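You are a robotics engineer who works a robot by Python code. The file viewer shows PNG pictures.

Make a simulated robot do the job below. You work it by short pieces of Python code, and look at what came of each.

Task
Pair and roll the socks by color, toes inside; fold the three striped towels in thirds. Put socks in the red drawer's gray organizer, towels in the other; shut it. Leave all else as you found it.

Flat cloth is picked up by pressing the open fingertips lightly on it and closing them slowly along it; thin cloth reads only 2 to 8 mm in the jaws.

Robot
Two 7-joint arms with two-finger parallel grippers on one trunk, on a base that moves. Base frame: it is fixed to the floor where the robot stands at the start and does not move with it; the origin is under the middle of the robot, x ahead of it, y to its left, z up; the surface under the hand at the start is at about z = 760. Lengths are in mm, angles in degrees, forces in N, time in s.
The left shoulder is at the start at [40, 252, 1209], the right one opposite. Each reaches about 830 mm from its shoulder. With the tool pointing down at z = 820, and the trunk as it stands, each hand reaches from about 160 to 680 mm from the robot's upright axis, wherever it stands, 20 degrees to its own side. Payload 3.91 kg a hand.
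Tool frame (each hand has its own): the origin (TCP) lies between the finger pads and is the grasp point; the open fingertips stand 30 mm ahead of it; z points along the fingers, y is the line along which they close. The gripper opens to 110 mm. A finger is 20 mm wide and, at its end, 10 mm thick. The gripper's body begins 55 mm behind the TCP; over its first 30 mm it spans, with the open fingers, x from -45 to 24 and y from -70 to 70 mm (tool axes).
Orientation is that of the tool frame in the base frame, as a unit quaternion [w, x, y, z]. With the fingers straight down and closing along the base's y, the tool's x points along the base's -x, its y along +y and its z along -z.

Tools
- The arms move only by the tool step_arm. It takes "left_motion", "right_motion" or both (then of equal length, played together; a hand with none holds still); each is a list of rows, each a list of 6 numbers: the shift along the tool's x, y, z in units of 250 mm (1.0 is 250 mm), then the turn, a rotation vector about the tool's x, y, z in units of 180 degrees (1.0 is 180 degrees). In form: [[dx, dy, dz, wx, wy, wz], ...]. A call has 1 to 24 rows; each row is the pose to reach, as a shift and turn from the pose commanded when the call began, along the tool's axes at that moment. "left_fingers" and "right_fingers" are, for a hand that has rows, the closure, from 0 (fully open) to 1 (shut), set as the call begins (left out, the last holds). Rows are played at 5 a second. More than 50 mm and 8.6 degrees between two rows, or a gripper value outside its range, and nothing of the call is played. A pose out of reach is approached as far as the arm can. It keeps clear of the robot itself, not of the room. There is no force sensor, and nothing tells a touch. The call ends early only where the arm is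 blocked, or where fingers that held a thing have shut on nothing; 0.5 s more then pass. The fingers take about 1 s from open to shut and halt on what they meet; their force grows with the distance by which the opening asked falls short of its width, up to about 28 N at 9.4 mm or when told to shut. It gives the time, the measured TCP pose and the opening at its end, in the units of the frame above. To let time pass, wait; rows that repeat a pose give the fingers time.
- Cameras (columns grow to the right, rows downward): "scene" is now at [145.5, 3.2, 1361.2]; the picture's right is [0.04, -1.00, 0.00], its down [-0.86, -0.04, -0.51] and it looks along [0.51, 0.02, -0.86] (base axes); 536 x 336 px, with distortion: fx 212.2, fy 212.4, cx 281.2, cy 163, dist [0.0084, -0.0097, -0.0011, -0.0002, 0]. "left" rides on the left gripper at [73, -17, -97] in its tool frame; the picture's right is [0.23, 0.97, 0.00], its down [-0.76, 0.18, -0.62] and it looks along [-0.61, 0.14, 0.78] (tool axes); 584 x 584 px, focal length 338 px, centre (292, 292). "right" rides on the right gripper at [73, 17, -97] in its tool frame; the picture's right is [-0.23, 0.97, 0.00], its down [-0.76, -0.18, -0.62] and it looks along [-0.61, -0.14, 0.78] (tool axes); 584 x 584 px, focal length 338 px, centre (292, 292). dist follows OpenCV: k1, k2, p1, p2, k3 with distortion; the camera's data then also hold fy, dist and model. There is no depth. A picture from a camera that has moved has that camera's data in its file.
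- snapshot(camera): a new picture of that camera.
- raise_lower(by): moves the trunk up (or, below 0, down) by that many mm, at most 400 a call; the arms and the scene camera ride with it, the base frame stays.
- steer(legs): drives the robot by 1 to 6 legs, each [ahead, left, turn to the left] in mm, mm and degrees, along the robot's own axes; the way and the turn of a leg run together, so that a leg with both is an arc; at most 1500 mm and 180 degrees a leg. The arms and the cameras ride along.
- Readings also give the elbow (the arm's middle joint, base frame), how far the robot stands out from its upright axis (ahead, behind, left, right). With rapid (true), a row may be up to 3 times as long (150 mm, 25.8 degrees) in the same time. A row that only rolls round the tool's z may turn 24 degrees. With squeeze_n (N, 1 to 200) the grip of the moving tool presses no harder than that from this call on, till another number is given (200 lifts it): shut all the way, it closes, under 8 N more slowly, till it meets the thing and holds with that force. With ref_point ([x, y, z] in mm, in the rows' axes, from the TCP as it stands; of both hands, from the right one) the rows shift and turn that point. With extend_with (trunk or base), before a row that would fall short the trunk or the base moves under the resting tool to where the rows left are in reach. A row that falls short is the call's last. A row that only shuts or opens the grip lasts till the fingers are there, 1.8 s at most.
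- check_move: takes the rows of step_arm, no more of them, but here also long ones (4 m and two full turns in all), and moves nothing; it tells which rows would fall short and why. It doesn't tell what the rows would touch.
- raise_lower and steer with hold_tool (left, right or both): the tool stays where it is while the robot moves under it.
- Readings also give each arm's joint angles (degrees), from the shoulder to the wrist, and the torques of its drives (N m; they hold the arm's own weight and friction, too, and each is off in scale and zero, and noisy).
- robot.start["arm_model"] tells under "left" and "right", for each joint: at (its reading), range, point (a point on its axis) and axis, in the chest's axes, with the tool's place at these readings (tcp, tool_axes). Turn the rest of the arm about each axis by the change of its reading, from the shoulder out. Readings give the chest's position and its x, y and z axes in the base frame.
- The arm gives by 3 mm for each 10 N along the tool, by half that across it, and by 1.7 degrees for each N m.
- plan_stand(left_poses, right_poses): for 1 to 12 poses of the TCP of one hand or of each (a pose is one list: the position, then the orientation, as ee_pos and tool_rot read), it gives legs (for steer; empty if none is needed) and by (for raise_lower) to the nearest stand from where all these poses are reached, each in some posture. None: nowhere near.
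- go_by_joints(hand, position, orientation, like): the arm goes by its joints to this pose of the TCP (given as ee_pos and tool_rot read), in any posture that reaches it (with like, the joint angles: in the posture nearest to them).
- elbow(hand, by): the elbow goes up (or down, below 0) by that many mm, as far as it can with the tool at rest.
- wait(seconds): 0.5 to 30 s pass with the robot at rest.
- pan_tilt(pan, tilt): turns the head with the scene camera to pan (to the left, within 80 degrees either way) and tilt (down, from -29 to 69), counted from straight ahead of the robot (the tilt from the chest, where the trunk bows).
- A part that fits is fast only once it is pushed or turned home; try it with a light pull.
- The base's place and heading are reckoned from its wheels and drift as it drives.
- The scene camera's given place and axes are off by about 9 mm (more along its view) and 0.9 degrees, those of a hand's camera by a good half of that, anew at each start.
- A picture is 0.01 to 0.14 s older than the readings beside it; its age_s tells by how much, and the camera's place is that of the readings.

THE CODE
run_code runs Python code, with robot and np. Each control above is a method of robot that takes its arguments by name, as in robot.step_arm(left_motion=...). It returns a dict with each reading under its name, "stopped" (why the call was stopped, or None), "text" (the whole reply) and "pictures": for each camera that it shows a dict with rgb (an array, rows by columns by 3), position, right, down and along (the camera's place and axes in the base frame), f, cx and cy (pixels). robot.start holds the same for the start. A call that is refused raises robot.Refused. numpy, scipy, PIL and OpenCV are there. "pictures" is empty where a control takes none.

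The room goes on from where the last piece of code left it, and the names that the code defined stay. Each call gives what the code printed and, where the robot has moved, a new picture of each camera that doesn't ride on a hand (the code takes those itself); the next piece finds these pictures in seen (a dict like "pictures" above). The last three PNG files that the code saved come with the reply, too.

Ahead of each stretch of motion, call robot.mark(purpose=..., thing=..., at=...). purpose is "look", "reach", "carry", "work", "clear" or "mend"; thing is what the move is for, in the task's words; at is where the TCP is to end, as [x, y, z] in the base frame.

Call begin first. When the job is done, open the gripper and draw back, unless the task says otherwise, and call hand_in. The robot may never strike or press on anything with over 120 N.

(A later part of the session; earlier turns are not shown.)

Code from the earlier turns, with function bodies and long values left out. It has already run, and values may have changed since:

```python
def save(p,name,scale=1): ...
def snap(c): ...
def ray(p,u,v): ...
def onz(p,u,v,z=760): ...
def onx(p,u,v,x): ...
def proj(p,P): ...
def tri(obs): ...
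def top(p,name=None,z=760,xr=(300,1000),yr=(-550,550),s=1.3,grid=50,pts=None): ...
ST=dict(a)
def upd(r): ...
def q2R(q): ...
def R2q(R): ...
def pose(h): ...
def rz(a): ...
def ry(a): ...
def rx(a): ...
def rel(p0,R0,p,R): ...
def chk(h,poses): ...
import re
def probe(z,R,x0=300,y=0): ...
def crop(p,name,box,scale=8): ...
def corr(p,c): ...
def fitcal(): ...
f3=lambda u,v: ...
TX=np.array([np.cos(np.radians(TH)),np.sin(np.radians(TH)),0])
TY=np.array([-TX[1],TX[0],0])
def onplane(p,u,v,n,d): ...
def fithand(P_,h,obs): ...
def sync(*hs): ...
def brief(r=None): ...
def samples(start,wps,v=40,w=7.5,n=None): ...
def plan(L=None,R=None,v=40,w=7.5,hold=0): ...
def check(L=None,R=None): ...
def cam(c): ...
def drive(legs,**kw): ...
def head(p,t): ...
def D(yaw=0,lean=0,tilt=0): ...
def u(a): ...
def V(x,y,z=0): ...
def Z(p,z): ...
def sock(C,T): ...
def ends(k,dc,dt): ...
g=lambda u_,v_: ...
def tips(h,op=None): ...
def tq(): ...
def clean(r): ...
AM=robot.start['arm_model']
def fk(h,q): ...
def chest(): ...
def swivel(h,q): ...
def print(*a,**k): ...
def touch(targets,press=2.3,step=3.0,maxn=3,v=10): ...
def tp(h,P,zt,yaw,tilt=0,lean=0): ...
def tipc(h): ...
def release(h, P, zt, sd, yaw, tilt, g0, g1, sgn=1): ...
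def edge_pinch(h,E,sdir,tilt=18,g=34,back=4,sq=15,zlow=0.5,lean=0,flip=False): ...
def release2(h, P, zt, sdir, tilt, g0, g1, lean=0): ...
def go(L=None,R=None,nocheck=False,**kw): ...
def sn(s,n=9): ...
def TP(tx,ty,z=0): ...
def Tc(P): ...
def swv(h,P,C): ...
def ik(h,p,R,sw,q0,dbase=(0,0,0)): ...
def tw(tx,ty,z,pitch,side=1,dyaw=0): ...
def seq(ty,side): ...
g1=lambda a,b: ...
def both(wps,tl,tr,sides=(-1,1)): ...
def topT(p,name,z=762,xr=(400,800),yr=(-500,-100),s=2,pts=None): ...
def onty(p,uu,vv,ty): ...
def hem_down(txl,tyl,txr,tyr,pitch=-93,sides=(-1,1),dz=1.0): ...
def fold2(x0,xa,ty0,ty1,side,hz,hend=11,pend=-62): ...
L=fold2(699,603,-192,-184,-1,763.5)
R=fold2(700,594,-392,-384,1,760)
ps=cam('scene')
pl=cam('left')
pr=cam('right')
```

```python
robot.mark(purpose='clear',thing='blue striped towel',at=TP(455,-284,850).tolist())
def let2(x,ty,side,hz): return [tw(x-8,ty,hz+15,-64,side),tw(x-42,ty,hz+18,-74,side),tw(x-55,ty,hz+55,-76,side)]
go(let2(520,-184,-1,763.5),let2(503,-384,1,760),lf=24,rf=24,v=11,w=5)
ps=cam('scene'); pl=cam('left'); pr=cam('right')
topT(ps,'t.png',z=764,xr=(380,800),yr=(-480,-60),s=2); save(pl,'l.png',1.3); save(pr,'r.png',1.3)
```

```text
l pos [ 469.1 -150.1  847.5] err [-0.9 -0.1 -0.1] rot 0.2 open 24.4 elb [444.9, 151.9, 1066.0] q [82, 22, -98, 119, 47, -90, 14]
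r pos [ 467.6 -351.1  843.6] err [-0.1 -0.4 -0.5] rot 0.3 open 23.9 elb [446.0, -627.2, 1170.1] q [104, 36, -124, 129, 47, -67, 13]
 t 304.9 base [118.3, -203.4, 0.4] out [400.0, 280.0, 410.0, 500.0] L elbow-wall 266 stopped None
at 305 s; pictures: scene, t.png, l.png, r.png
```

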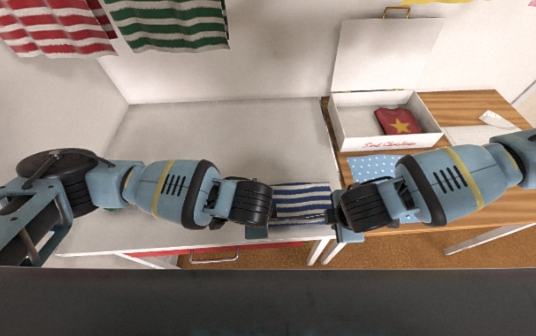

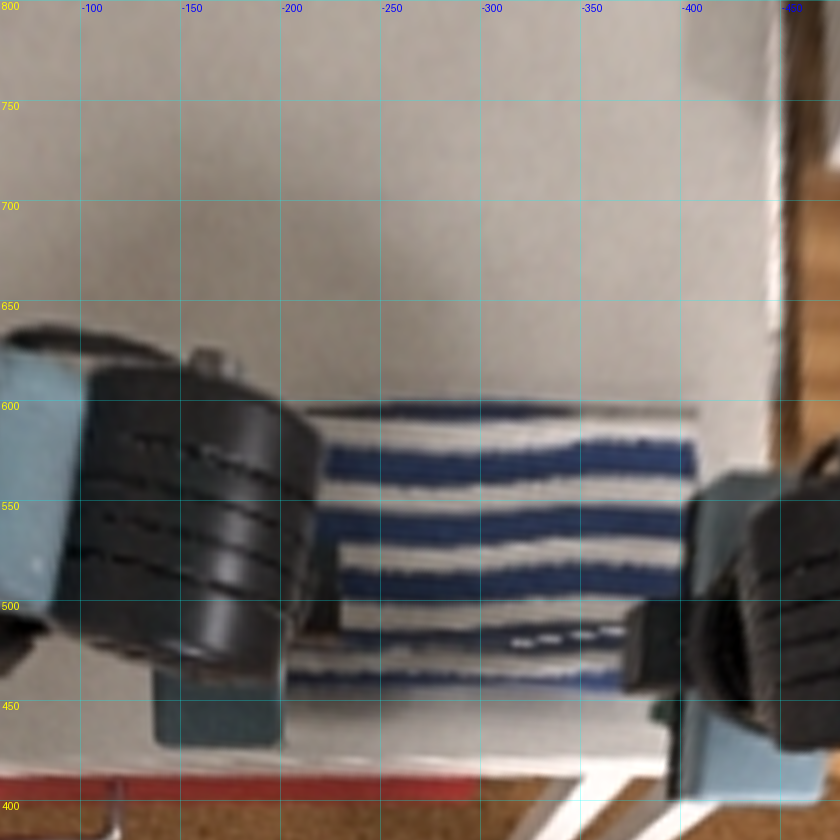

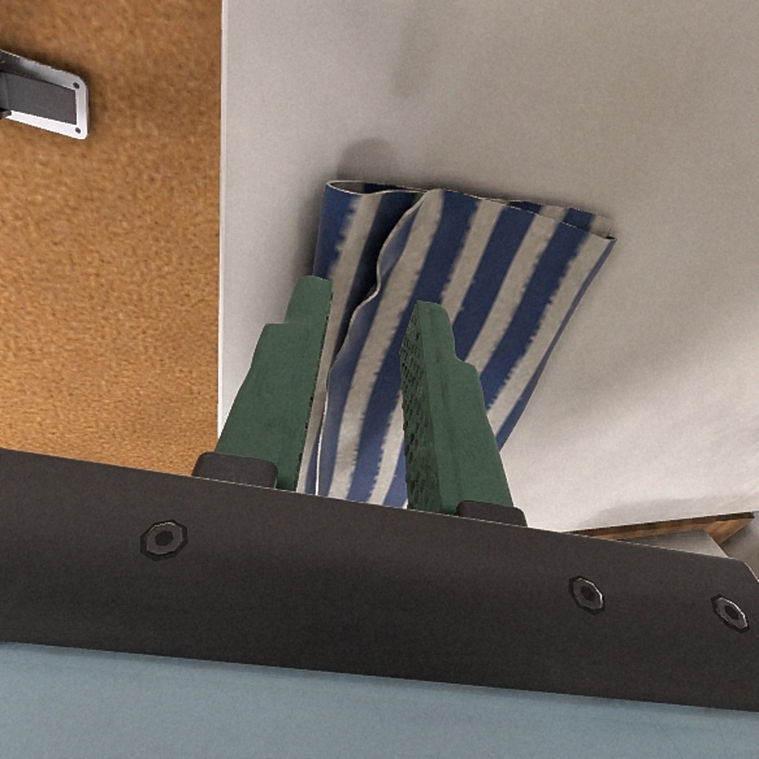

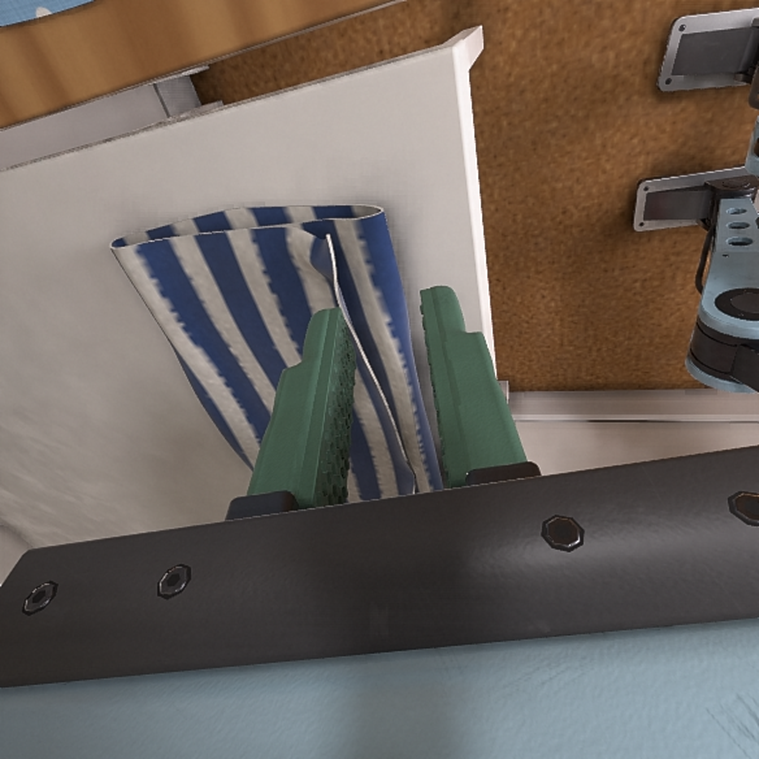

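```python
robot.mark(purpose='reach',thing='green striped towel',at=TP(715,-24,1090).tolist())
drive([[0,140,0]])
ps=cam('scene'); save(ps,'s.png',2); crop(ps,'c.png',(150,0,340,90),6)
```

```text
l pos [468.   -3.8 847.8] err [0. 0. 0.] rot 0.0 open 24.4 elb [442.0, 298.0, 1066.0] q [82, 23, -98, 119, 47, -90, 14]
r pos [ 467.1 -204.8  843.9] err [0. 0. 0.] rot 0.0 open 23.9 elb [447.0, -482.1, 1170.2] q [104, 36, -124, 129, 47, -68, 13]
 t 306.6 base [120.4, -59.9, 0.8] out [400.0, 280.0, 410.0, 500.0] L elbow-wall 120 stopped None
at 307 s; pictures: scene, s.png, c.png
```

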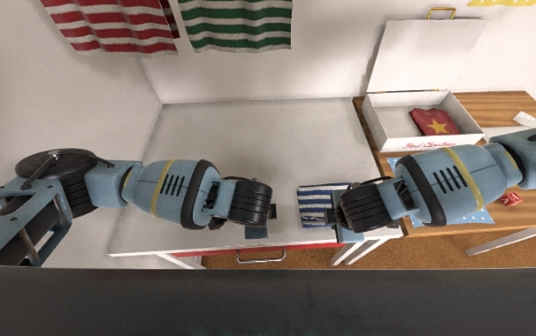

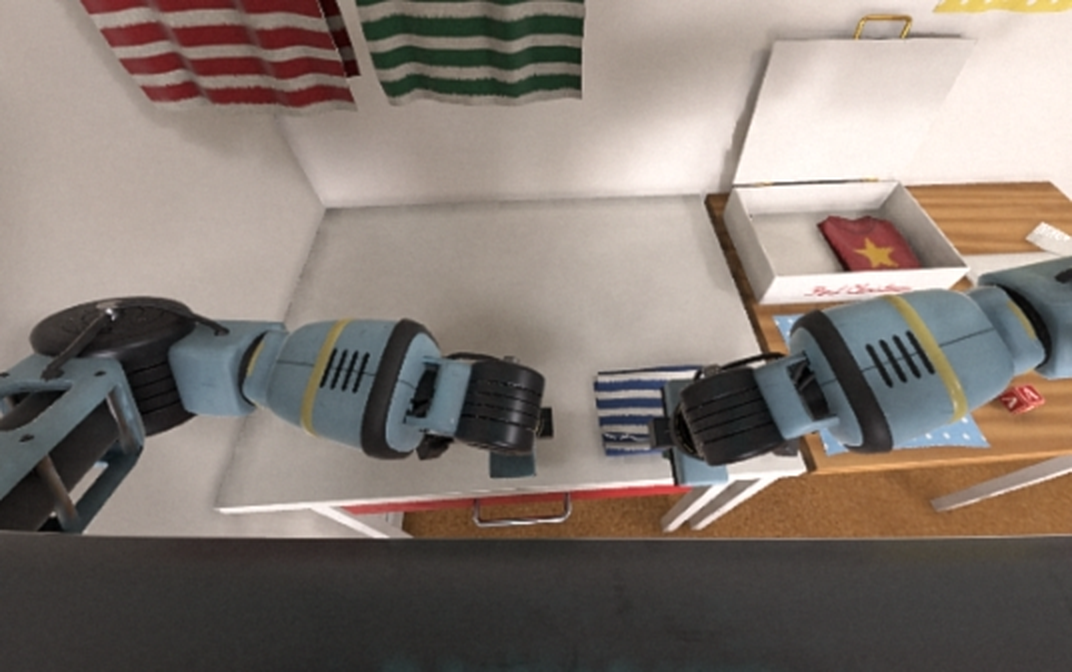

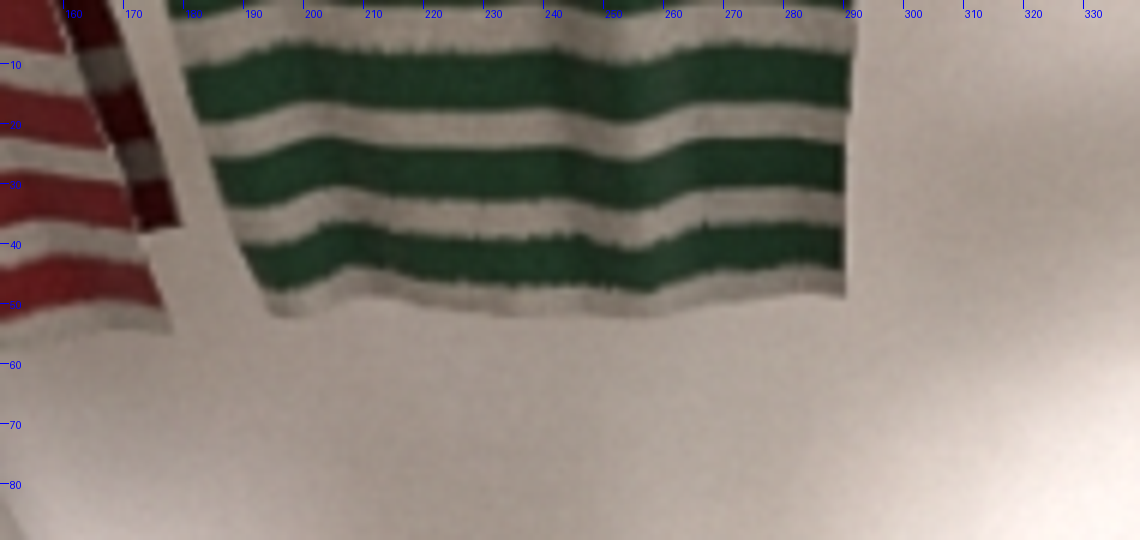

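```python
for nm,(a,b) in dict(l=(194.5,52.3),r=(290.3,48.8)).items(): print(nm,Tc(onplane(ps,a,b,TX,778)).round(0))
robot.mark(purpose='reach',thing='green striped towel',at=TP(714,-24,1087).tolist())
go([tw(600,20,925,-28,-1)],[tw(600,-170,920,-28,1)],lf=44,rf=44,v=40,w=8)
if 385-np.array(ST['left_elbow'])@TY>95:
    go([tw(700,66,1060,25,-1),tw(735,68,1111,45,-1)],[tw(700,-118,1055,25,1),tw(735,-116,1106,45,1)],v=40,w=8)
ps=cam('scene'); pl=cam('left'); pr=cam('right')
save(ps,'s.png',2); save(pl,'l.png',1.3); save(pr,'r.png',1.3)
```

```text
l [ 778.   91. 1110.]
r [ 778. -136. 1112.]
l pos [570.7  60.7 939. ] err [ 0.2 -1.2 -0.1] rot 0.3 open 44.4 elb [444.2, 342.1, 1115.0] q [92, 30, -111, 128, 2, -98, 20]
r pos [ 583.5 -129.2  934.5] err [-0.9 -1.7  0.4] rot 0.4 open 43.9 elb [479.0, -409.1, 1164.1] q [103, 22, -122, 124, 6, -90, 29]
 t 308.6 base [120.3, -60.0, 0.8] out [500.0, 280.0, 460.0, 430.0] L elbow-wall 76 stopped None
at 309 s; pictures: scene, s.png, l.png, r.png
```

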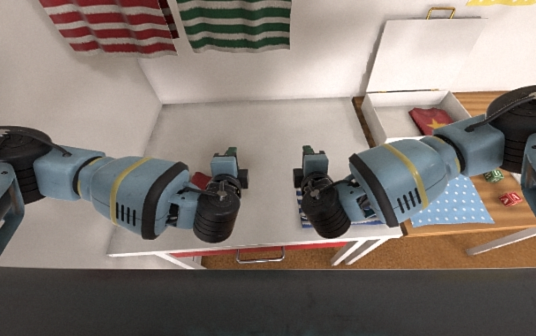

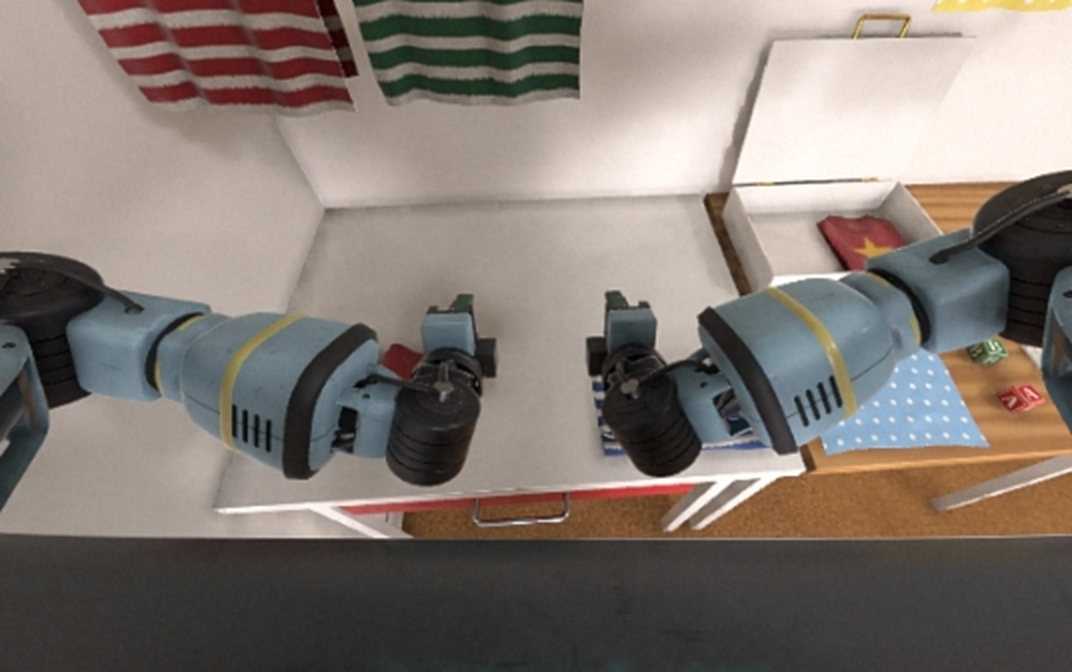

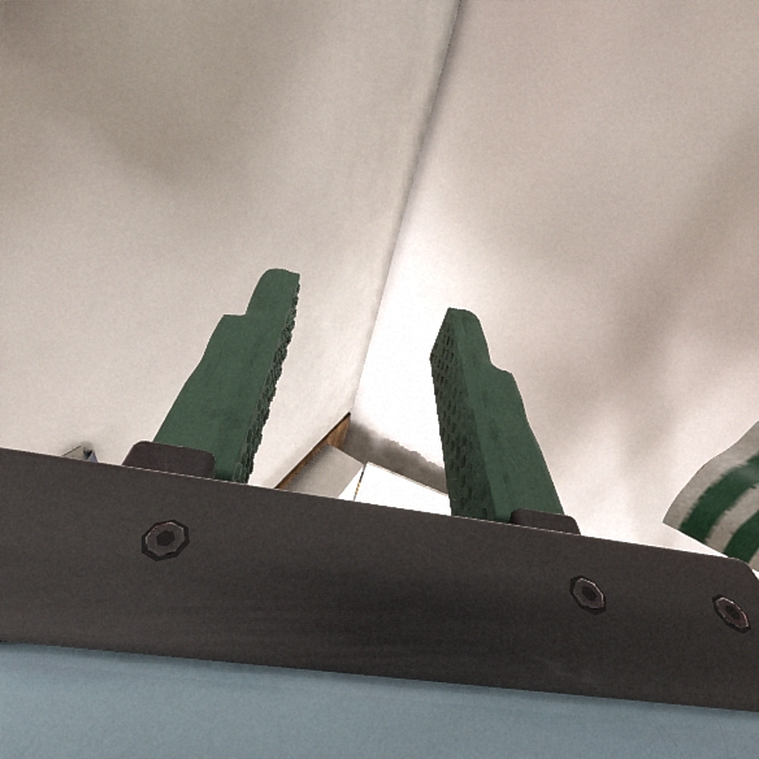

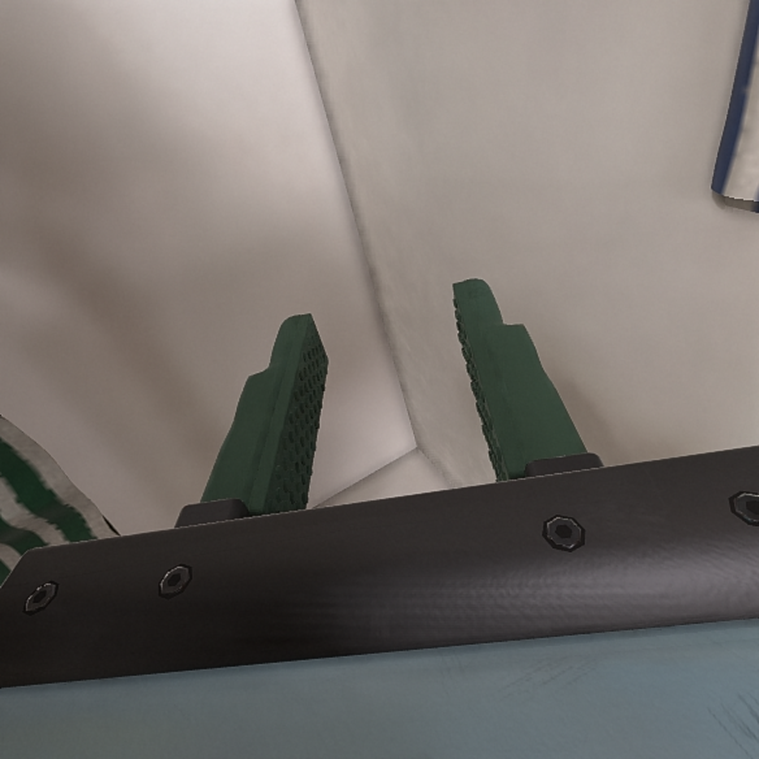

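```python
RNG=np.array(AM['left']['range'])
def table(h,P,q0,dbase=(0,0,0),sws=(0,10,20,30,40,50,60)):
    q=np.array(q0,float)
    for sw in sws:
        q,e,el=ik(h,P[0],P[1],sw,q,dbase)
        m=np.minimum(q-RNG[:,0],RNG[:,1]-q).min()
        print('   sw',sw,'q',np.round(q).astype(int).tolist(),'res',e,'margin',round(m),'wall',round(385-el@TY),'elz',round(el[2]))
q0=ST['left_joint angles']; print(swivel('left',q0))
for side in(-1,1):
    for nm,P in dict(pre=(735,68,1111,45),top=(690,68,1730,35),mid=(655,68,1400,40),lay=(700,63,1168,-28),rev=(423,63,878,-90),end1=(545,63,775,-120),far=(690,63,762,-90),end2=(495,63,775,-62)).items():
        print(side,nm); qq=list(q0); 
        if side==1: qq[6]-=170
        table('left',tw(*P,side),qq,sws=(10,25,40,55))
```

```text
(92, 273)
-1 pre
   sw 10 q [36, 3, -19, 91, -142, -35, 49] res 0.0 margin 22 wall 201 elz 900
   sw 25 q [40, 13, -30, 91, -123, -43, 37] res 0.0 margin 36 wall 154 elz 913
   sw 40 q [46, 21, -43, 91, -108, -53, 30] res 0.0 margin 44 wall 114 elz 938
   sw 55 q [55, 27, -58, 91, -97, -64, 28] res 0.0 margin 50 wall 85 elz 972
-1 top
   sw 10 q [119, -9, -5, 79, -16, -56, -82] res 0.0 margin 14 wall 276 elz 1299
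   sw 25 q [121, 0, -17, 79, -11, -59, -71] res 0.0 margin 23 wall 230 elz 1308
   sw 40 q [124, 9, -29, 79, -5, -60, -59] res 0.0 margin 32 wall 186 elz 1325
   sw 55 q [130, 16, -42, 79, 0, -60, -48] res 0.0 margin 39 wall 148 elz 1348
-1 mid
   sw 10 q [58, -2, -18, 127, -32, -42, -69] res 0.0 margin 17 wall 237 elz 972
   sw 25 q [63, 10, -26, 127, -37, -50, -53] res 0.0 margin 17 wall 172 elz 993
   sw 40 q [70, 21, -35, 127, -40, -58, -40] res 0.0 margin 17 wall 114 elz 1031
   sw 55 q [79, 31, -47, 127, -39, -67, -28] res 0.0 margin 17 wall 66 elz 1083
-1 lay
   sw 10 q [61, -3, -17, 123, -11, -106, -76] res 0.0 margin 9 wall 242 elz 986
   sw 25 q [66, 9, -25, 123, -1, -108, -62] res 0.0 margin 7 wall 178 elz 1007
   sw 40 q [73, 20, -35, 123, 10, -106, -47] res 0.0 margin 9 wall 121 elz 1043
   sw 55 q [82, 30, -47, 123, 20, -103, -34] res 0.0 margin 12 wall 74 elz 1094
-1 rev
   sw 10 q [27, 6, -26, 135, 14, -139, -50] res 0.0 margin -24 wall 184 elz 884
   sw 25 q [33, 18, -35, 135, 33, -134, -31] res 0.0 margin -19 wall 124 elz 905
   sw 40 q [43, 28, -45, 135, 46, -124, -17] res 0.0 margin -9 wall 74 elz 942
   sw 55 q [55, 36, -59, 135, 56, -113, -6] res 0.0 margin 2 wall 38 elz 992
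-1 end1
   sw 10 q [49, 0, -17, 72, 22, -129, -64] res 0.0 margin -14 wall 221 elz 936
   sw 25 q [52, 8, -30, 72, 40, -124, -55] res 0.0 margin -9 wall 183 elz 948
   sw 40 q [57, 15, -43, 72, 55, -117, -47] res 0.0 margin -2 wall 150 elz 968
   sw 55 q [64, 20, -58, 72, 69, -109, -43] res 0.0 margin 6 wall 126 elz 997
-1 far
   sw 10 q [56, -1, -16, 63, 9, -99, -72] res 0.0 margin 16 wall 229 elz 962
   sw 25 q [59, 6, -29, 63, 23, -97, -64] res 0.0 margin 18 wall 196 elz 972
   sw 40 q [63, 12, -43, 63, 36, -93, -57] res 0.0 margin 22 wall 167 elz 991
   sw 55 q [69, 17, -57, 63, 49, -87, -51] res 0.0 margin 28 wall 146 elz 1015
-1 end2
   sw 10 q [10, 13, -30, 126, -9, -90, -55] res 0.0 margin 18 wall 141 elz 881
   sw 25 q [18, 24, -40, 126, -3, -91, -41] res 0.0 margin 18 wall 89 elz 896
   sw 40 q [29, 32, -53, 126, 3, -91, -27] res 0.0 margin 18 wall 50 elz 923
   sw 55 q [43, 39, -69, 126, 9, -90, -14] res 0.0 margin 18 wall 25 elz 961
1 pre
   sw 10 q [36, 3, -19, 91, -142, -35, -131] res 0.0 margin 22 wall 201 elz 900
   sw 25 q [40, 13, -30, 91, -123, -43, -143] res 0.0 margin 29 wall 154 elz 913
   sw 40 q [46, 21, -43, 91, -108, -53, -150] res 0.0 margin 22 wall 114 elz 938
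   sw 55 q [55, 27, -58, 91, -97, -64, -152] res 0.0 margin 20 wall 85 elz 972
1 top
   sw 10 q [119, -9, -5, 79, -16, -56, -262] res 0.0 margin -90 wall 276 elz 1299
   sw 25 q [121, 0, -17, 79, -11, -59, -251] res 0.0 margin -79 wall 230 elz 1308
   sw 40 q [124, 9, -29, 79, -5, -60, -239] res 0.0 margin -67 wall 186 elz 1325
   sw 55 q [130, 16, -42, 79, 0, -60, -228] res 0.0 margin -56 wall 148 elz 1349
1 mid
   sw 10 q [58, -2, -18, 127, -32, -42, -249] res 0.0 margin -77 wall 237 elz 972
   sw 25 q [63, 10, -26, 127, -37, -50, -233] res 0.0 margin -61 wall 172 elz 993
   sw 40 q [70, 21, -35, 127, -40, -58, -220] res 0.0 margin -48 wall 114 elz 1031
   sw 55 q [79, 31, -47, 127, -39, -67, -208] res 0.0 margin -36 wall 66 elz 1083
1 lay
   sw 10 q [61, -3, -17, 123, -11, -106, -256] res 0.0 margin -84 wall 242 elz 986
   sw 25 q [66, 9, -25, 123, -1, -108, -242] res 0.0 margin -70 wall 178 elz 1007
   sw 40 q [73, 20, -35, 123, 10, -106, -227] res 0.0 margin -55 wall 121 elz 1044
   sw 55 q [82, 30, -47, 123, 20, -103, -214] res 0.0 margin -42 wall 74 elz 1094
1 rev
   sw 10 q [27, 6, -26, 135, 14, -139, -230] res 0.0 margin -58 wall 184 elz 884
   sw 25 q [33, 18, -35, 135, 33, -134, -211] res 0.0 margin -39 wall 124 elz 905
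   sw 40 q [43, 28, -45, 135, 46, -124, -197] res 0.0 margin -25 wall 74 elz 942
   sw 55 q [55, 36, -59, 135, 56, -113, -186] res 0.0 margin -14 wall 38 elz 992
1 end1
   sw 10 q [49, 0, -17, 72, 22, -129, -244] res 0.0 margin -72 wall 221 elz 936
   sw 25 q [52, 8, -30, 72, 40, -124, -235] res 0.0 margin -63 wall 183 elz 948
   sw 40 q [57, 15, -43, 72, 55, -117, -228] res 0.0 margin -56 wall 150 elz 968
   sw 55 q [64, 20, -58, 72, 69, -109, -223] res 0.0 margin -51 wall 126 elz 997
1 far
   sw 10 q [56, -1, -16, 63, 9, -99, -252] res 0.0 margin -80 wall 229 elz 962
   sw 25 q [59, 6, -29, 63, 23, -97, -244] res 0.0 margin -72 wall 196 elz 972
   sw 40 q [63, 12, -43, 63, 36, -93, -237] res 0.0 margin -65 wall 167 elz 991
   sw 55 q [69, 17, -57, 63, 49, -87, -231] res 0.0 margin -59 wall 146 elz 1015
1 end2
   sw 10 q [10, 13, -30, 126, -9, -90, -235] res 0.0 margin -63 wall 141 elz 881
   sw 25 q [18, 24, -40, 126, -3, -91, -221] res 0.0 margin -49 wall 89 elz 896
   sw 40 q [29, 32, -53, 126, 3, -91, -207] res 0.0 margin -35 wall 50 elz 923
   sw 55 q [43, 39, -69, 126, 9, -90, -194] res 0.0 margin -22 wall 25 elz 961
at 309 s; pictures: none, as the robot has not moved
```

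```python
def ik_b(h,P,sw,q0,b,dz=0):
    # solve as if the base stood at b=(x,y,heading): move the target instead
    b0=ST['robot x, y, heading']; Rb=rz(b[2]-b0[2]); o0=V(b0[0],b0[1],0); o=V(b[0],b[1],dz)
    q,e,el=ik(h,Rb.inv().apply(P[0]-o)+o0,Rb.inv()*P[1],sw,q0)
    return q,e,Rb.apply(el-o0)+o
def survey(b,poses,h='left',sws=(20,55,90),dz=0,q0=None):
    for nm,P in poses.items():
        s=''
        for sw in sws:
            q,e,el=ik_b(h,P,sw,q0 or ST[h+'_joint angles'],b,dz)
            s+=' | sw%d wall %d q4 %d q6 %d q7 %d%s'%(sw,385-el@TY,q[3],q[5],q[6],' RES%.0f'%e if e>1 else '')
        print('  ',h[0],nm.ljust(5),s)
def legclear(b):
    out=[]
    for l in ((450,-368),(450,365)):
        r=rz(-b[2]).apply(V(l[0]-b[0],l[1]-b[1],0)); out.append(round(max(abs(r[0])-280,abs(r[1])-290)))
    return out
PL={k:tw(*v,-1) for k,v in dict(grip=(775,68,1140,45),p1=(720,60,1175,42),mid=(660,40,1400,40),top=(690,20,1730,35),low=(715,0,1185,-25)).items()}
PR={k:tw(*v,1) for k,v in dict(grip=(775,-116,1140,45),p1=(720,-124,1175,42),mid=(660,-148,1400,40),top=(690,-172,1730,35),low=(715,-196,1185,-25)).items()}
for b in ((120,-190,10),(110,-190,18),(140,-203,0),(140,-203,8)):
    print(b,legclear(b)); survey(b,PL); survey(b,PR,'right',sws=(55,))
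```

```text
(120, -190, 10) [14, 199]
   l grip   | sw20 wall 264 q4 74 q6 -33 q7 69 | sw55 wall 183 q4 74 q6 -51 q7 50 | sw90 wall 152 q4 74 q6 -73 q7 50
   l p1     | sw20 wall 251 q4 96 q6 -21 q7 45 | sw55 wall 146 q4 96 q6 -47 q7 31 | sw90 wall 107 q4 96 q6 -74 q7 36
   l mid    | sw20 wall 249 q4 119 q6 -35 q7 -56 | sw55 wall 124 q4 119 q6 -51 q7 -16 | sw90 wall 76 q4 119 q6 -69 q7 13
   l top    | sw20 wall 302 q4 71 q6 -48 q7 -72 | sw55 wall 221 q4 71 q6 -47 q7 -44 | sw90 wall 185 q4 71 q6 -42 q7 -15
   l low    | sw20 wall 280 q4 112 q6 -95 q7 -69 | sw55 wall 160 q4 112 q6 -87 q7 -40 | sw90 wall 111 q4 112 q6 -72 q7 -14
   r grip   | sw55 wall 749 q4 53 q6 -72 q7 26
   r p1     | sw55 wall 795 q4 78 q6 -73 q7 7
   r mid    | sw55 wall 799 q4 104 q6 -73 q7 -28
   r top    | sw55 wall 738 q4 58 q6 -58 q7 -45
   r low    | sw55 wall 839 q4 106 q6 -104 q7 -31
(110, -190, 18) [-12, 215]
   l grip   | sw20 wall 277 q4 58 q6 -39 q7 75 | sw55 wall 215 q4 58 q6 -52 q7 59 | sw90 wall 191 q4 58 q6 -70 q7 58
   l p1     | sw20 wall 259 q4 84 q6 -24 q7 54 | sw55 wall 167 q4 84 q6 -46 q7 38 | sw90 wall 132 q4 84 q6 -70 q7 42
   l mid    | sw20 wall 254 q4 109 q6 -29 q7 -50 | sw55 wall 138 q4 109 q6 -46 q7 -10 | sw90 wall 93 q4 109 q6 -65 q7 17
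   l top    | sw20 wall 309 q4 58 q6 -38 q7 -71 | sw55 wall 245 q4 58 q6 -38 q7 -42 | sw90 wall 217 q4 58 q6 -35 q7 -13
   l low    | sw20 wall 284 q4 102 q6 -88 q7 -70 | sw55 wall 174 q4 102 q6 -81 q7 -43 | sw90 wall 130 q4 102 q6 -67 q7 -17
   r grip   | sw55 wall 764 q4 63 q6 -73 q7 21
   r p1     | sw55 wall 801 q4 86 q6 -74 q7 3
   r mid    | sw55 wall 794 q4 110 q6 -76 q7 -31
   r top    | sw55 wall 737 q4 66 q6 -63 q7 -48
   r low    | sw55 wall 837 q4 112 q6 -108 q7 -30
(140, -203, 0) [30, 278]
   l grip   | sw20 wall 266 q4 91 q6 -28 q7 66 | sw55 wall 165 q4 91 q6 -50 q7 44 | sw90 wall 123 q4 91 q6 -76 q7 44
   l p1     | sw20 wall 257 q4 110 q6 -18 q7 39 | sw55 wall 138 q4 110 q6 -47 q7 26 | sw90 wall 90 q4 110 q6 -76 q7 32
   l mid    | sw20 wall 249 q4 133 q6 -42 q7 -61 | sw55 wall 116 q4 133 q6 -55 q7 -20 | sw90 wall 65 q4 133 q6 -73 q7 10
   l top    | sw20 wall 298 q4 85 q6 -60 q7 -74 | sw55 wall 202 q4 85 q6 -56 q7 -45 | sw90 wall 162 q4 85 q6 -49 q7 -16
   l low    | sw20 wall 282 q4 127 q6 -104 q7 -69 | sw55 wall 151 q4 127 q6 -95 q7 -38 | sw90 wall 98 q4 127 q6 -77 q7 -10
   r grip   | sw55 wall 719 q4 34 q6 -71 q7 36
   r p1     | sw55 wall 786 q4 68 q6 -71 q7 12
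   r mid    | sw55 wall 802 q4 96 q6 -70 q7 -24
   r top    | sw55 wall 737 q4 46 q6 -52 q7 -40
   r low    | sw55 wall 841 q4 98 q6 -99 q7 -31
(140, -203, 8) [4, 229]
   l grip   | sw20 wall 268 q4 82 q6 -31 q7 69 | sw55 wall 177 q4 82 q6 -50 q7 48 | sw90 wall 140 q4 82 q6 -74 q7 47
   l p1     | sw20 wall 257 q4 103 q6 -19 q7 43 | sw55 wall 145 q4 103 q6 -46 q7 29 | sw90 wall 101 q4 103 q6 -74 q7 35
   l mid    | sw20 wall 251 q4 125 q6 -38 q7 -59 | sw55 wall 122 q4 125 q6 -52 q7 -17 | sw90 wall 73 q4 125 q6 -70 q7 12
   l top    | sw20 wall 301 q4 78 q6 -53 q7 -73 | sw55 wall 213 q4 78 q6 -51 q7 -45 | sw90 wall 176 q4 78 q6 -45 q7 -15
   l low    | sw20 wall 282 q4 119 q6 -98 q7 -70 | sw55 wall 157 q4 119 q6 -90 q7 -39 | sw90 wall 107 q4 119 q6 -74 q7 -13
   r grip   | sw55 wall 754 q4 52 q6 -73 q7 25
   r p1     | sw55 wall 798 q4 78 q6 -74 q7 6
   r mid    | sw55 wall 799 q4 103 q6 -74 q7 -29
   r top    | sw55 wall 740 q4 58 q6 -59 q7 -45
   r low    | sw55 wall 840 q4 106 q6 -106 q7 -30
at 309 s; pictures: none, as the robot has not moved
```

```python
robot.mark(purpose='mend',thing='green striped towel',at=TP(575,-220,937).tolist())
drive([[17,-141,0]])
robot.mark(purpose='reach',thing='green striped towel',at=TP(714,-24,1083).tolist())
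go([tw(690,40,1045,18,-1),tw(735,68,1106,45,-1)],[tw(690,-150,1040,18,1),tw(735,-114,1101,45,1)],v=40,w=8)
ps=cam('scene'); pl=cam('left'); pr=cam('right')
save(ps,'s.png',2); save(pl,'l.png',1.3); save(pr,'r.png',1.3)
```

```text
l pos [589.5 -83.  939.4] err [0. 0. 0.] rot 0.0 open 44.4 elb [462.0, 199.1, 1115.0] q [92, 30, -111, 128, 2, -98, 20]
r pos [ 601.8 -273.1  934.3] err [0. 0. 0.] rot 0.0 open 43.9 elb [497.9, -553.0, 1164.0] q [103, 22, -122, 124, 6, -90, 29]
 t 310.8 base [137.6, -200.6, 0.5] out [500.0, 280.0, 460.0, 430.0] L elbow-wall 220 stopped None
l pos [ 707.   120.4 1085. ] err [0.1 0.3 0.2] rot 0.2 open 44.4 elb [404.9, 286.1, 1141.9] q [95, 49, -119, 95, -68, -97, 47]
r pos [ 721.   -60.5 1079.5] err [ 0.8  0.9 -0.3] rot 0.3 open 43.9 elb [436.9, -324.8, 1035.0] q [74, -17, -86, 44, -85, -80, 31]
 t 315.3 base [137.6, -200.8, 0.5] out [630.0, 280.0, 560.0, 320.0] L elbow-wall 129 stopped None
at 315 s; pictures: scene, s.png, l.png, r.png
```

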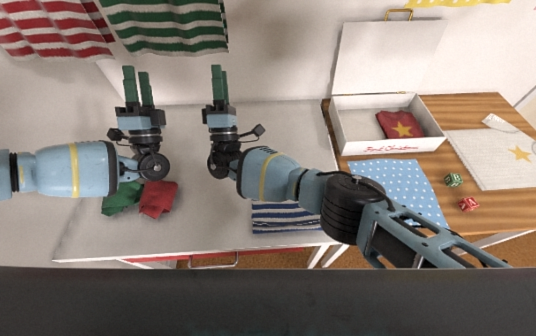

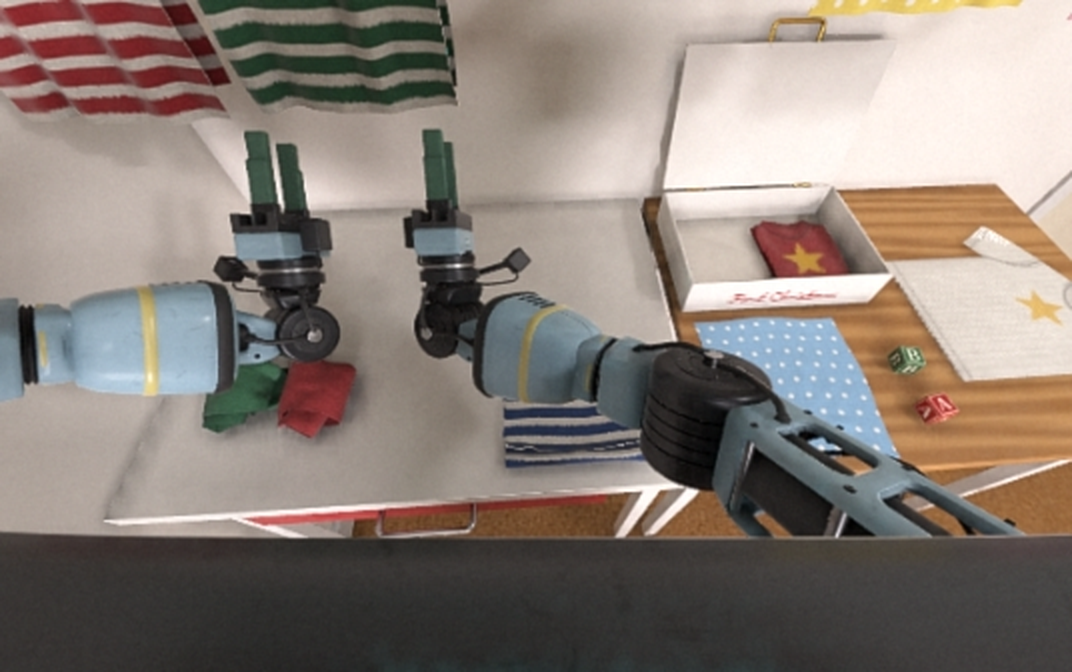

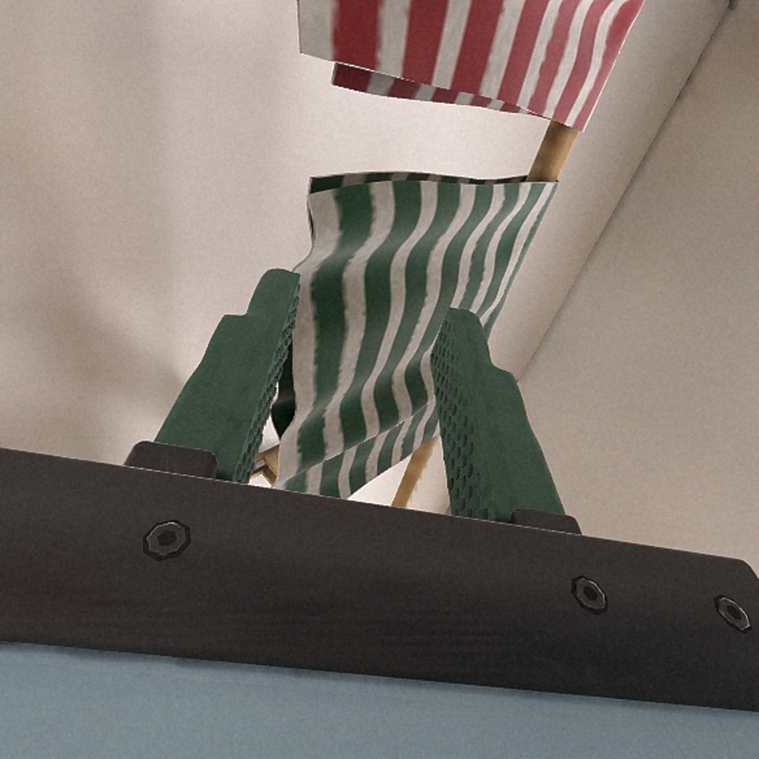

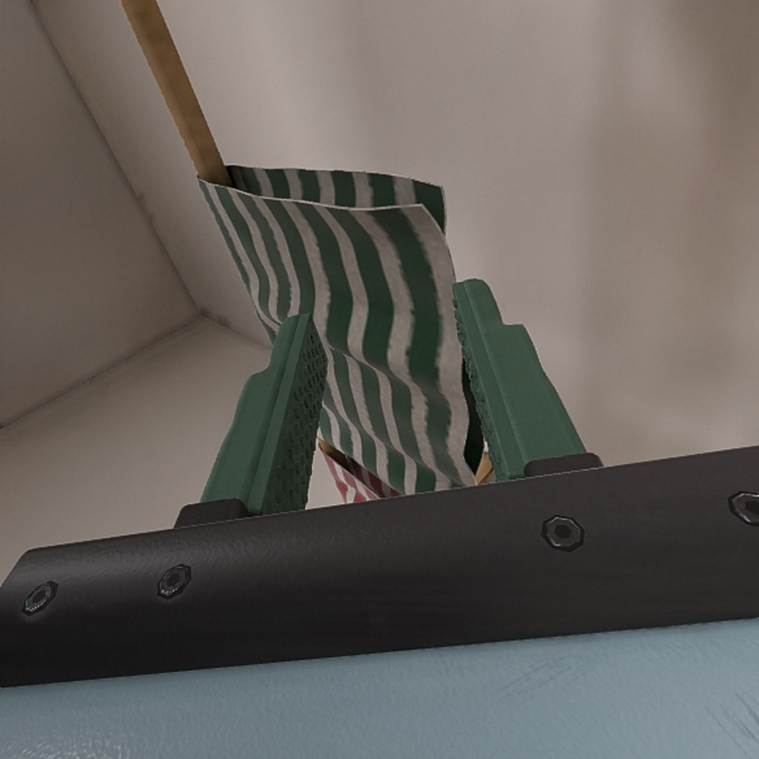

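```python
crop(pl,'l.png',(190,110,330,390),4); crop(pr,'r.png',(270,110,400,390),4); crop(ps,'s.png',(100,10,250,70),8)
```

```text
at 315 s; pictures: l.png, r.png, s.png
```

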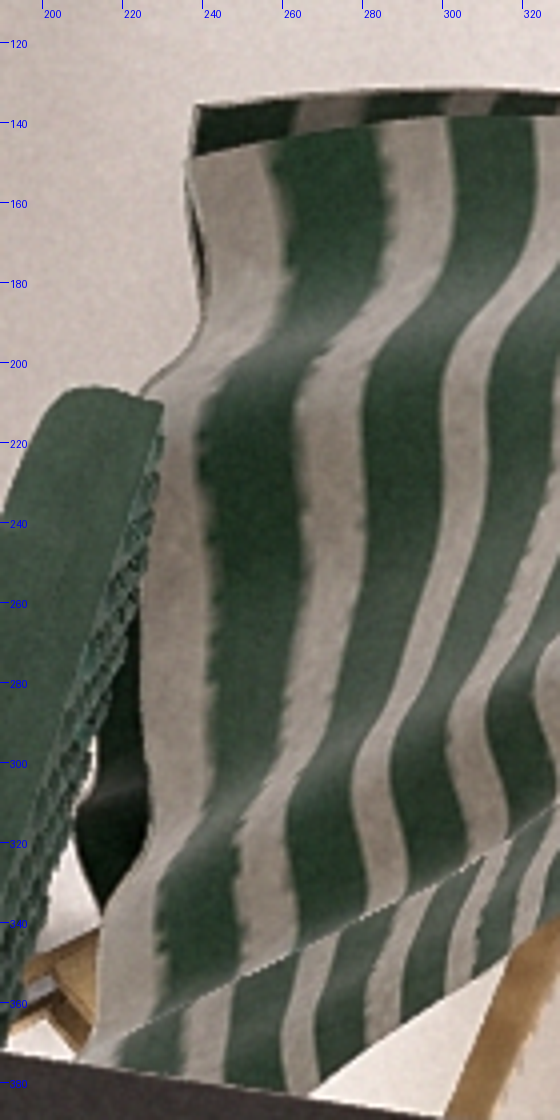

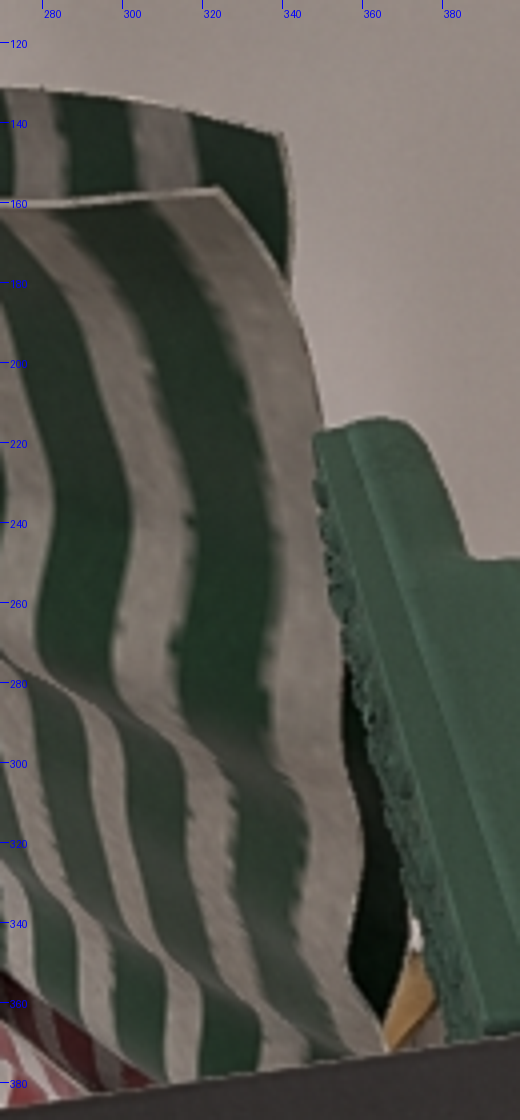

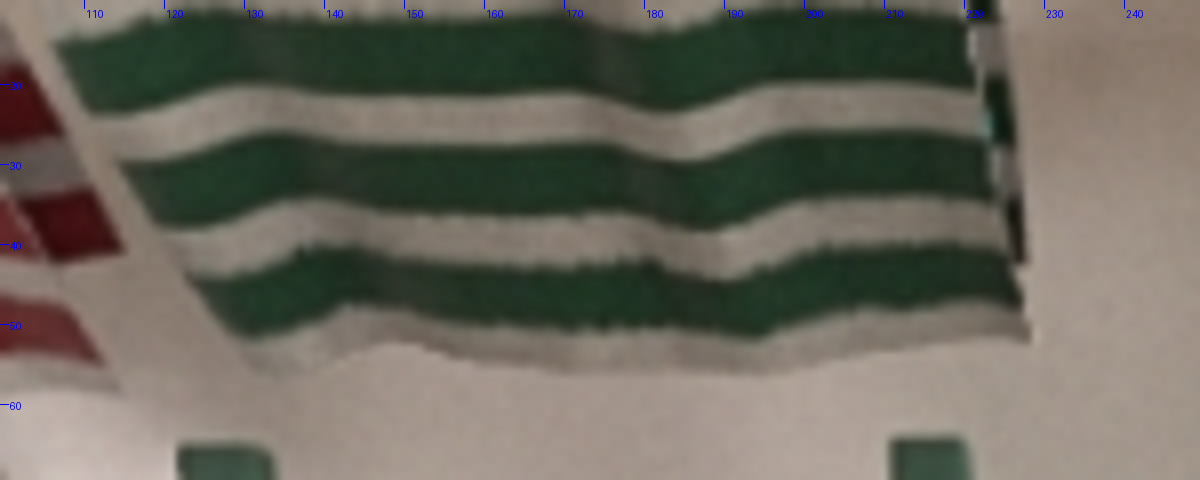

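```python
def T3(x):
    r=tri(x); return r
a=tri([(pl,237,149),(ps,133,56.5)]); b=tri([(pr,324,156.5),(ps,228.3,52.3)]); print(a,b)
A=a[0] if isinstance(a,tuple) else a; B=b[0] if isinstance(b,tuple) else b
print('FL',Tc(A).round(1),'FR',Tc(B).round(1))
for ty in(84,88,92,96): print('BL',Tc(onplane(pl,238.5,135.5,TY,ty)).round(0))
for ty in(-130,-135,-140,-145): print('BR',Tc(onplane(pr,340,143,TY,ty)).round(0))
zl=A[2]; zr=B[2]
for uv in((237,149),(238,170),(240,187),(232,200),(225,209),(225,280),(226,318),(215,338),(212,374)): print('Lhem',uv,Tc(onz(pl,*uv,zl)).round(0))
for uv in((324,156.5),(336,170),(343,184),(350,214),(355,280),(360,320),(357,345),(366,372)): print('Rhem',uv,Tc(onz(pr,*uv,zr)).round(0))
for uv in((133,56.5),(141,55),(148,52),(158,55),(170,56),(194,56.5),(205,54.5),(215,53),(222,51.5),(228.3,52.3)): print('Shem',uv,Tc(onz(ps,*uv,(zl+zr)/2)).round(0))
```

```text
(array([ 769.66698262,  143.78971553, 1110.45619874]), [2.3, 2.3]) (array([ 782.88661582,  -78.32840841, 1113.93148716]), [0.6, 0.6])
FL [ 778.1   87.  1110.5] FR [ 775.  -135.5 1113.9]
BL [ 807.   84. 1136.]
BL [ 796.   88. 1127.]
BL [ 785.   92. 1117.]
BL [ 774.   96. 1108.]
BR [ 804. -130. 1128.]
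BR [ 791. -135. 1117.]
BR [ 778. -140. 1106.]
BR [ 765. -145. 1095.]
Lhem (237, 149) [ 776.   89. 1110.]
Lhem (238, 170) [ 774.   81. 1110.]
Lhem (240, 187) [ 771.   75. 1110.]
Lhem (232, 200) [ 775.   66. 1110.]
Lhem (225, 209) [ 779.   59. 1110.]
Lhem (225, 280) [ 772.   20. 1110.]
Lhem (226, 318) [ 766.   -4. 1110.]
Lhem (215, 338) [ 773.  -28. 1110.]
Lhem (212, 374) [ 771.  -64. 1110.]
Rhem (324, 156.5) [ 775. -135. 1114.]
Rhem (336, 170) [ 782. -126. 1114.]
Rhem (343, 184) [ 785. -117. 1114.]
Rhem (350, 214) [ 787.  -99. 1114.]
Rhem (355, 280) [ 784.  -56. 1114.]
Rhem (360, 320) [ 783.  -23. 1114.]
Rhem (357, 345) [ 776.   -4. 1114.]
Rhem (366, 372) [ 781.   32. 1114.]
Shem (133, 56.5) [ 773.   82. 1112.]
Shem (141, 55) [ 778.   65. 1112.]
Shem (148, 52) [ 791.   53. 1112.]
Shem (158, 55) [ 776.   26. 1112.]
Shem (170, 56) [ 770.   -3. 1112.]
Shem (194, 56.5) [ 765.  -58. 1112.]
Shem (205, 54.5) [ 772.  -82. 1112.]
Shem (215, 53) [ 777. -105. 1112.]
Shem (222, 51.5) [ 783. -120. 1112.]
Shem (228.3, 52.3) [ 779. -135. 1112.]
at 315 s; pictures: none, as the robot has not moved
```

```python
pl0,pr0=pl,pr
robot.mark(purpose='reach',thing='green striped towel',at=TP(750,-28,1098).tolist())
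go([tw(769.5,66,1116,45,-1)],[tw(770,-120,1119,45,1)],v=14)
pl=cam('left'); pr=cam('right'); ps=cam('scene')
crop(pl,'l.png',(170,90,370,390),3.5); crop(pr,'r.png',(220,90,420,390),3.5); crop(ps,'s.png',(100,10,250,90),8)
```

```text
Traceback (most recent call last):
  File "code117", line 3, in <module>
    go([tw(769.5,66,1116,45,-1)],[tw(770,-120,1119,45,1)],v=14)
    ~~^^^^^^^^^^^^^^^^^^^^^^^^^^^^^^^^^^^^^^^^^^^^^^^^^^^^^^^^^
  File "code53", line 6, in go
    if 'every row is in reach' not in t or 'fall short' in t: raise RuntimeError('CHECK: '+t)
                                                              ^^^^^^^^^^^^^^^^^^^^^^^^^^^^^^^
RuntimeError: CHECK: right hand would fall short: row 1 (row 1: the arm would meet the robot's body; short by 24.0 mm and 0.0 degrees; the last pose is in reach with the trunk moved by -50.0 mm; with extend_with the robot looks for a place from which the rows are in reach)
at 315 s; pictures: scene
```

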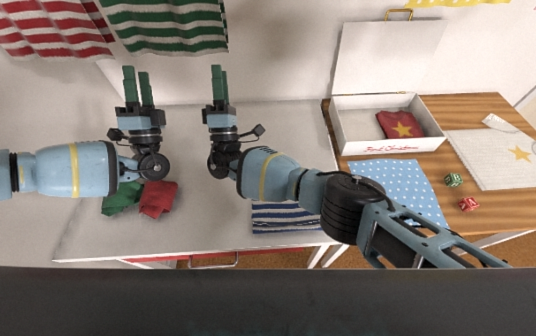

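```python
def trunk(by,**kw):
    r=upd(robot.raise_lower(by=by,**kw)); sync()
    extra=[l for l in r['text'].split('\n') if not re.match(r'(clock|left_|right_|robot x|stands out|head pan)',l)]
    print(extra); brief(); return r
robot.mark(purpose='reach',thing='green striped towel',at=TP(750,-28,1098).tolist())
trunk(-65,hold_tool='both')
print(check([tw(769.5,66,1116,45,-1),tw(773.5,66,1135,45,-1)],[tw(770,-120,1119,45,1),tw(776,-120,1140,45,1)]))
go([tw(769.5,66,1116,45,-1)],[tw(770,-120,1119,45,1)],v=14)
pl=cam('left'); pr=cam('right'); ps=cam('scene')
crop(pl,'l.png',(170,90,370,390),3.5); crop(pr,'r.png',(220,90,420,390),3.5); save(ps,'s.png',2)
```

```text
['trunk travel left (down, up): [-399.0, 115.0]', 'chest position: [185.3, -200.9, 1146.3]', 'chest axes: [[0.893, 0.0086, -0.45], [-0.0097, 1.0, 0.0], [0.45, 0.0043, 0.893]]']
l pos [ 707.1  119.9 1085.9] err [0. 0. 0.] rot 0.0 open 44.4 elb [398.9, 318.1, 1100.0] q [110, 57, -115, 109, -67, -91, 40]
r pos [ 720.9  -61.  1080. ] err [0. 0. 0.] rot 0.0 open 43.9 elb [478.1, -359.0, 967.0] q [84, -11, -81, 65, -82, -76, 15]
 t 317.0 base [137.6, -200.8, 0.5] out [630.0, 290.0, 590.0, 320.0] L elbow-wall 97 stopped None
every row is in reach
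l pos [ 742.   120.7 1093.7] err [ 0.6  0.1 -1.1] rot 0.4 open 44.4 elb [415.2, 305.0, 1100.2] q [110, 54, -112, 102, -65, -88, 42]
r pos [ 755.1  -64.4 1097.7] err [-0.5  0.4 -0.1] rot 0.3 open 43.9 elb [486.1, -351.2, 985.9] q [87, -12, -79, 59, -81, -73, 19]
 t 318.0 base [137.6, -200.8, 0.5] out [660.0, 290.0, 580.0, 320.0] L elbow-wall 111 stopped None
Traceback (most recent call last):
  File "code118", line 10, in <module>
    crop(pl,'l.png',(170,90,370,390),3.5); crop(pr,'r.png',(220,90,420,390),3.5); save(ps,'s.png',2)
    ~~~~^^^^^^^^^^^^^^^^^^^^^^^^^^^^^^^^^
  File "code7", line 10, in crop
    im=Image.fromarray(p['rgb']).crop(box).resize(((u1-u0)*scale,(v1-v0)*scale),Image.BICUBIC)
TypeError: 'float' object cannot be interpreted as an integer
at 318 s; pictures: scene
```

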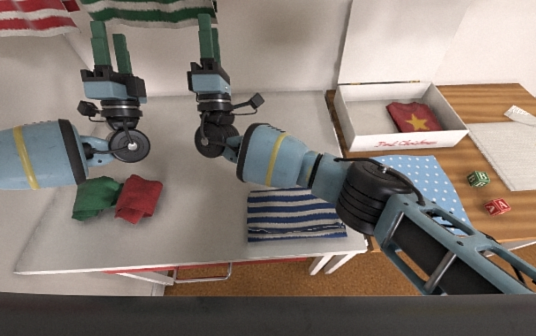

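```python
crop(pl,'l.png',(170,90,370,390),4); crop(pr,'r.png',(220,90,420,390),4); crop(ps,'s.png',(60,0,240,70),6)
```

```text
at 318 s; pictures: l.png, r.png, s.png
```

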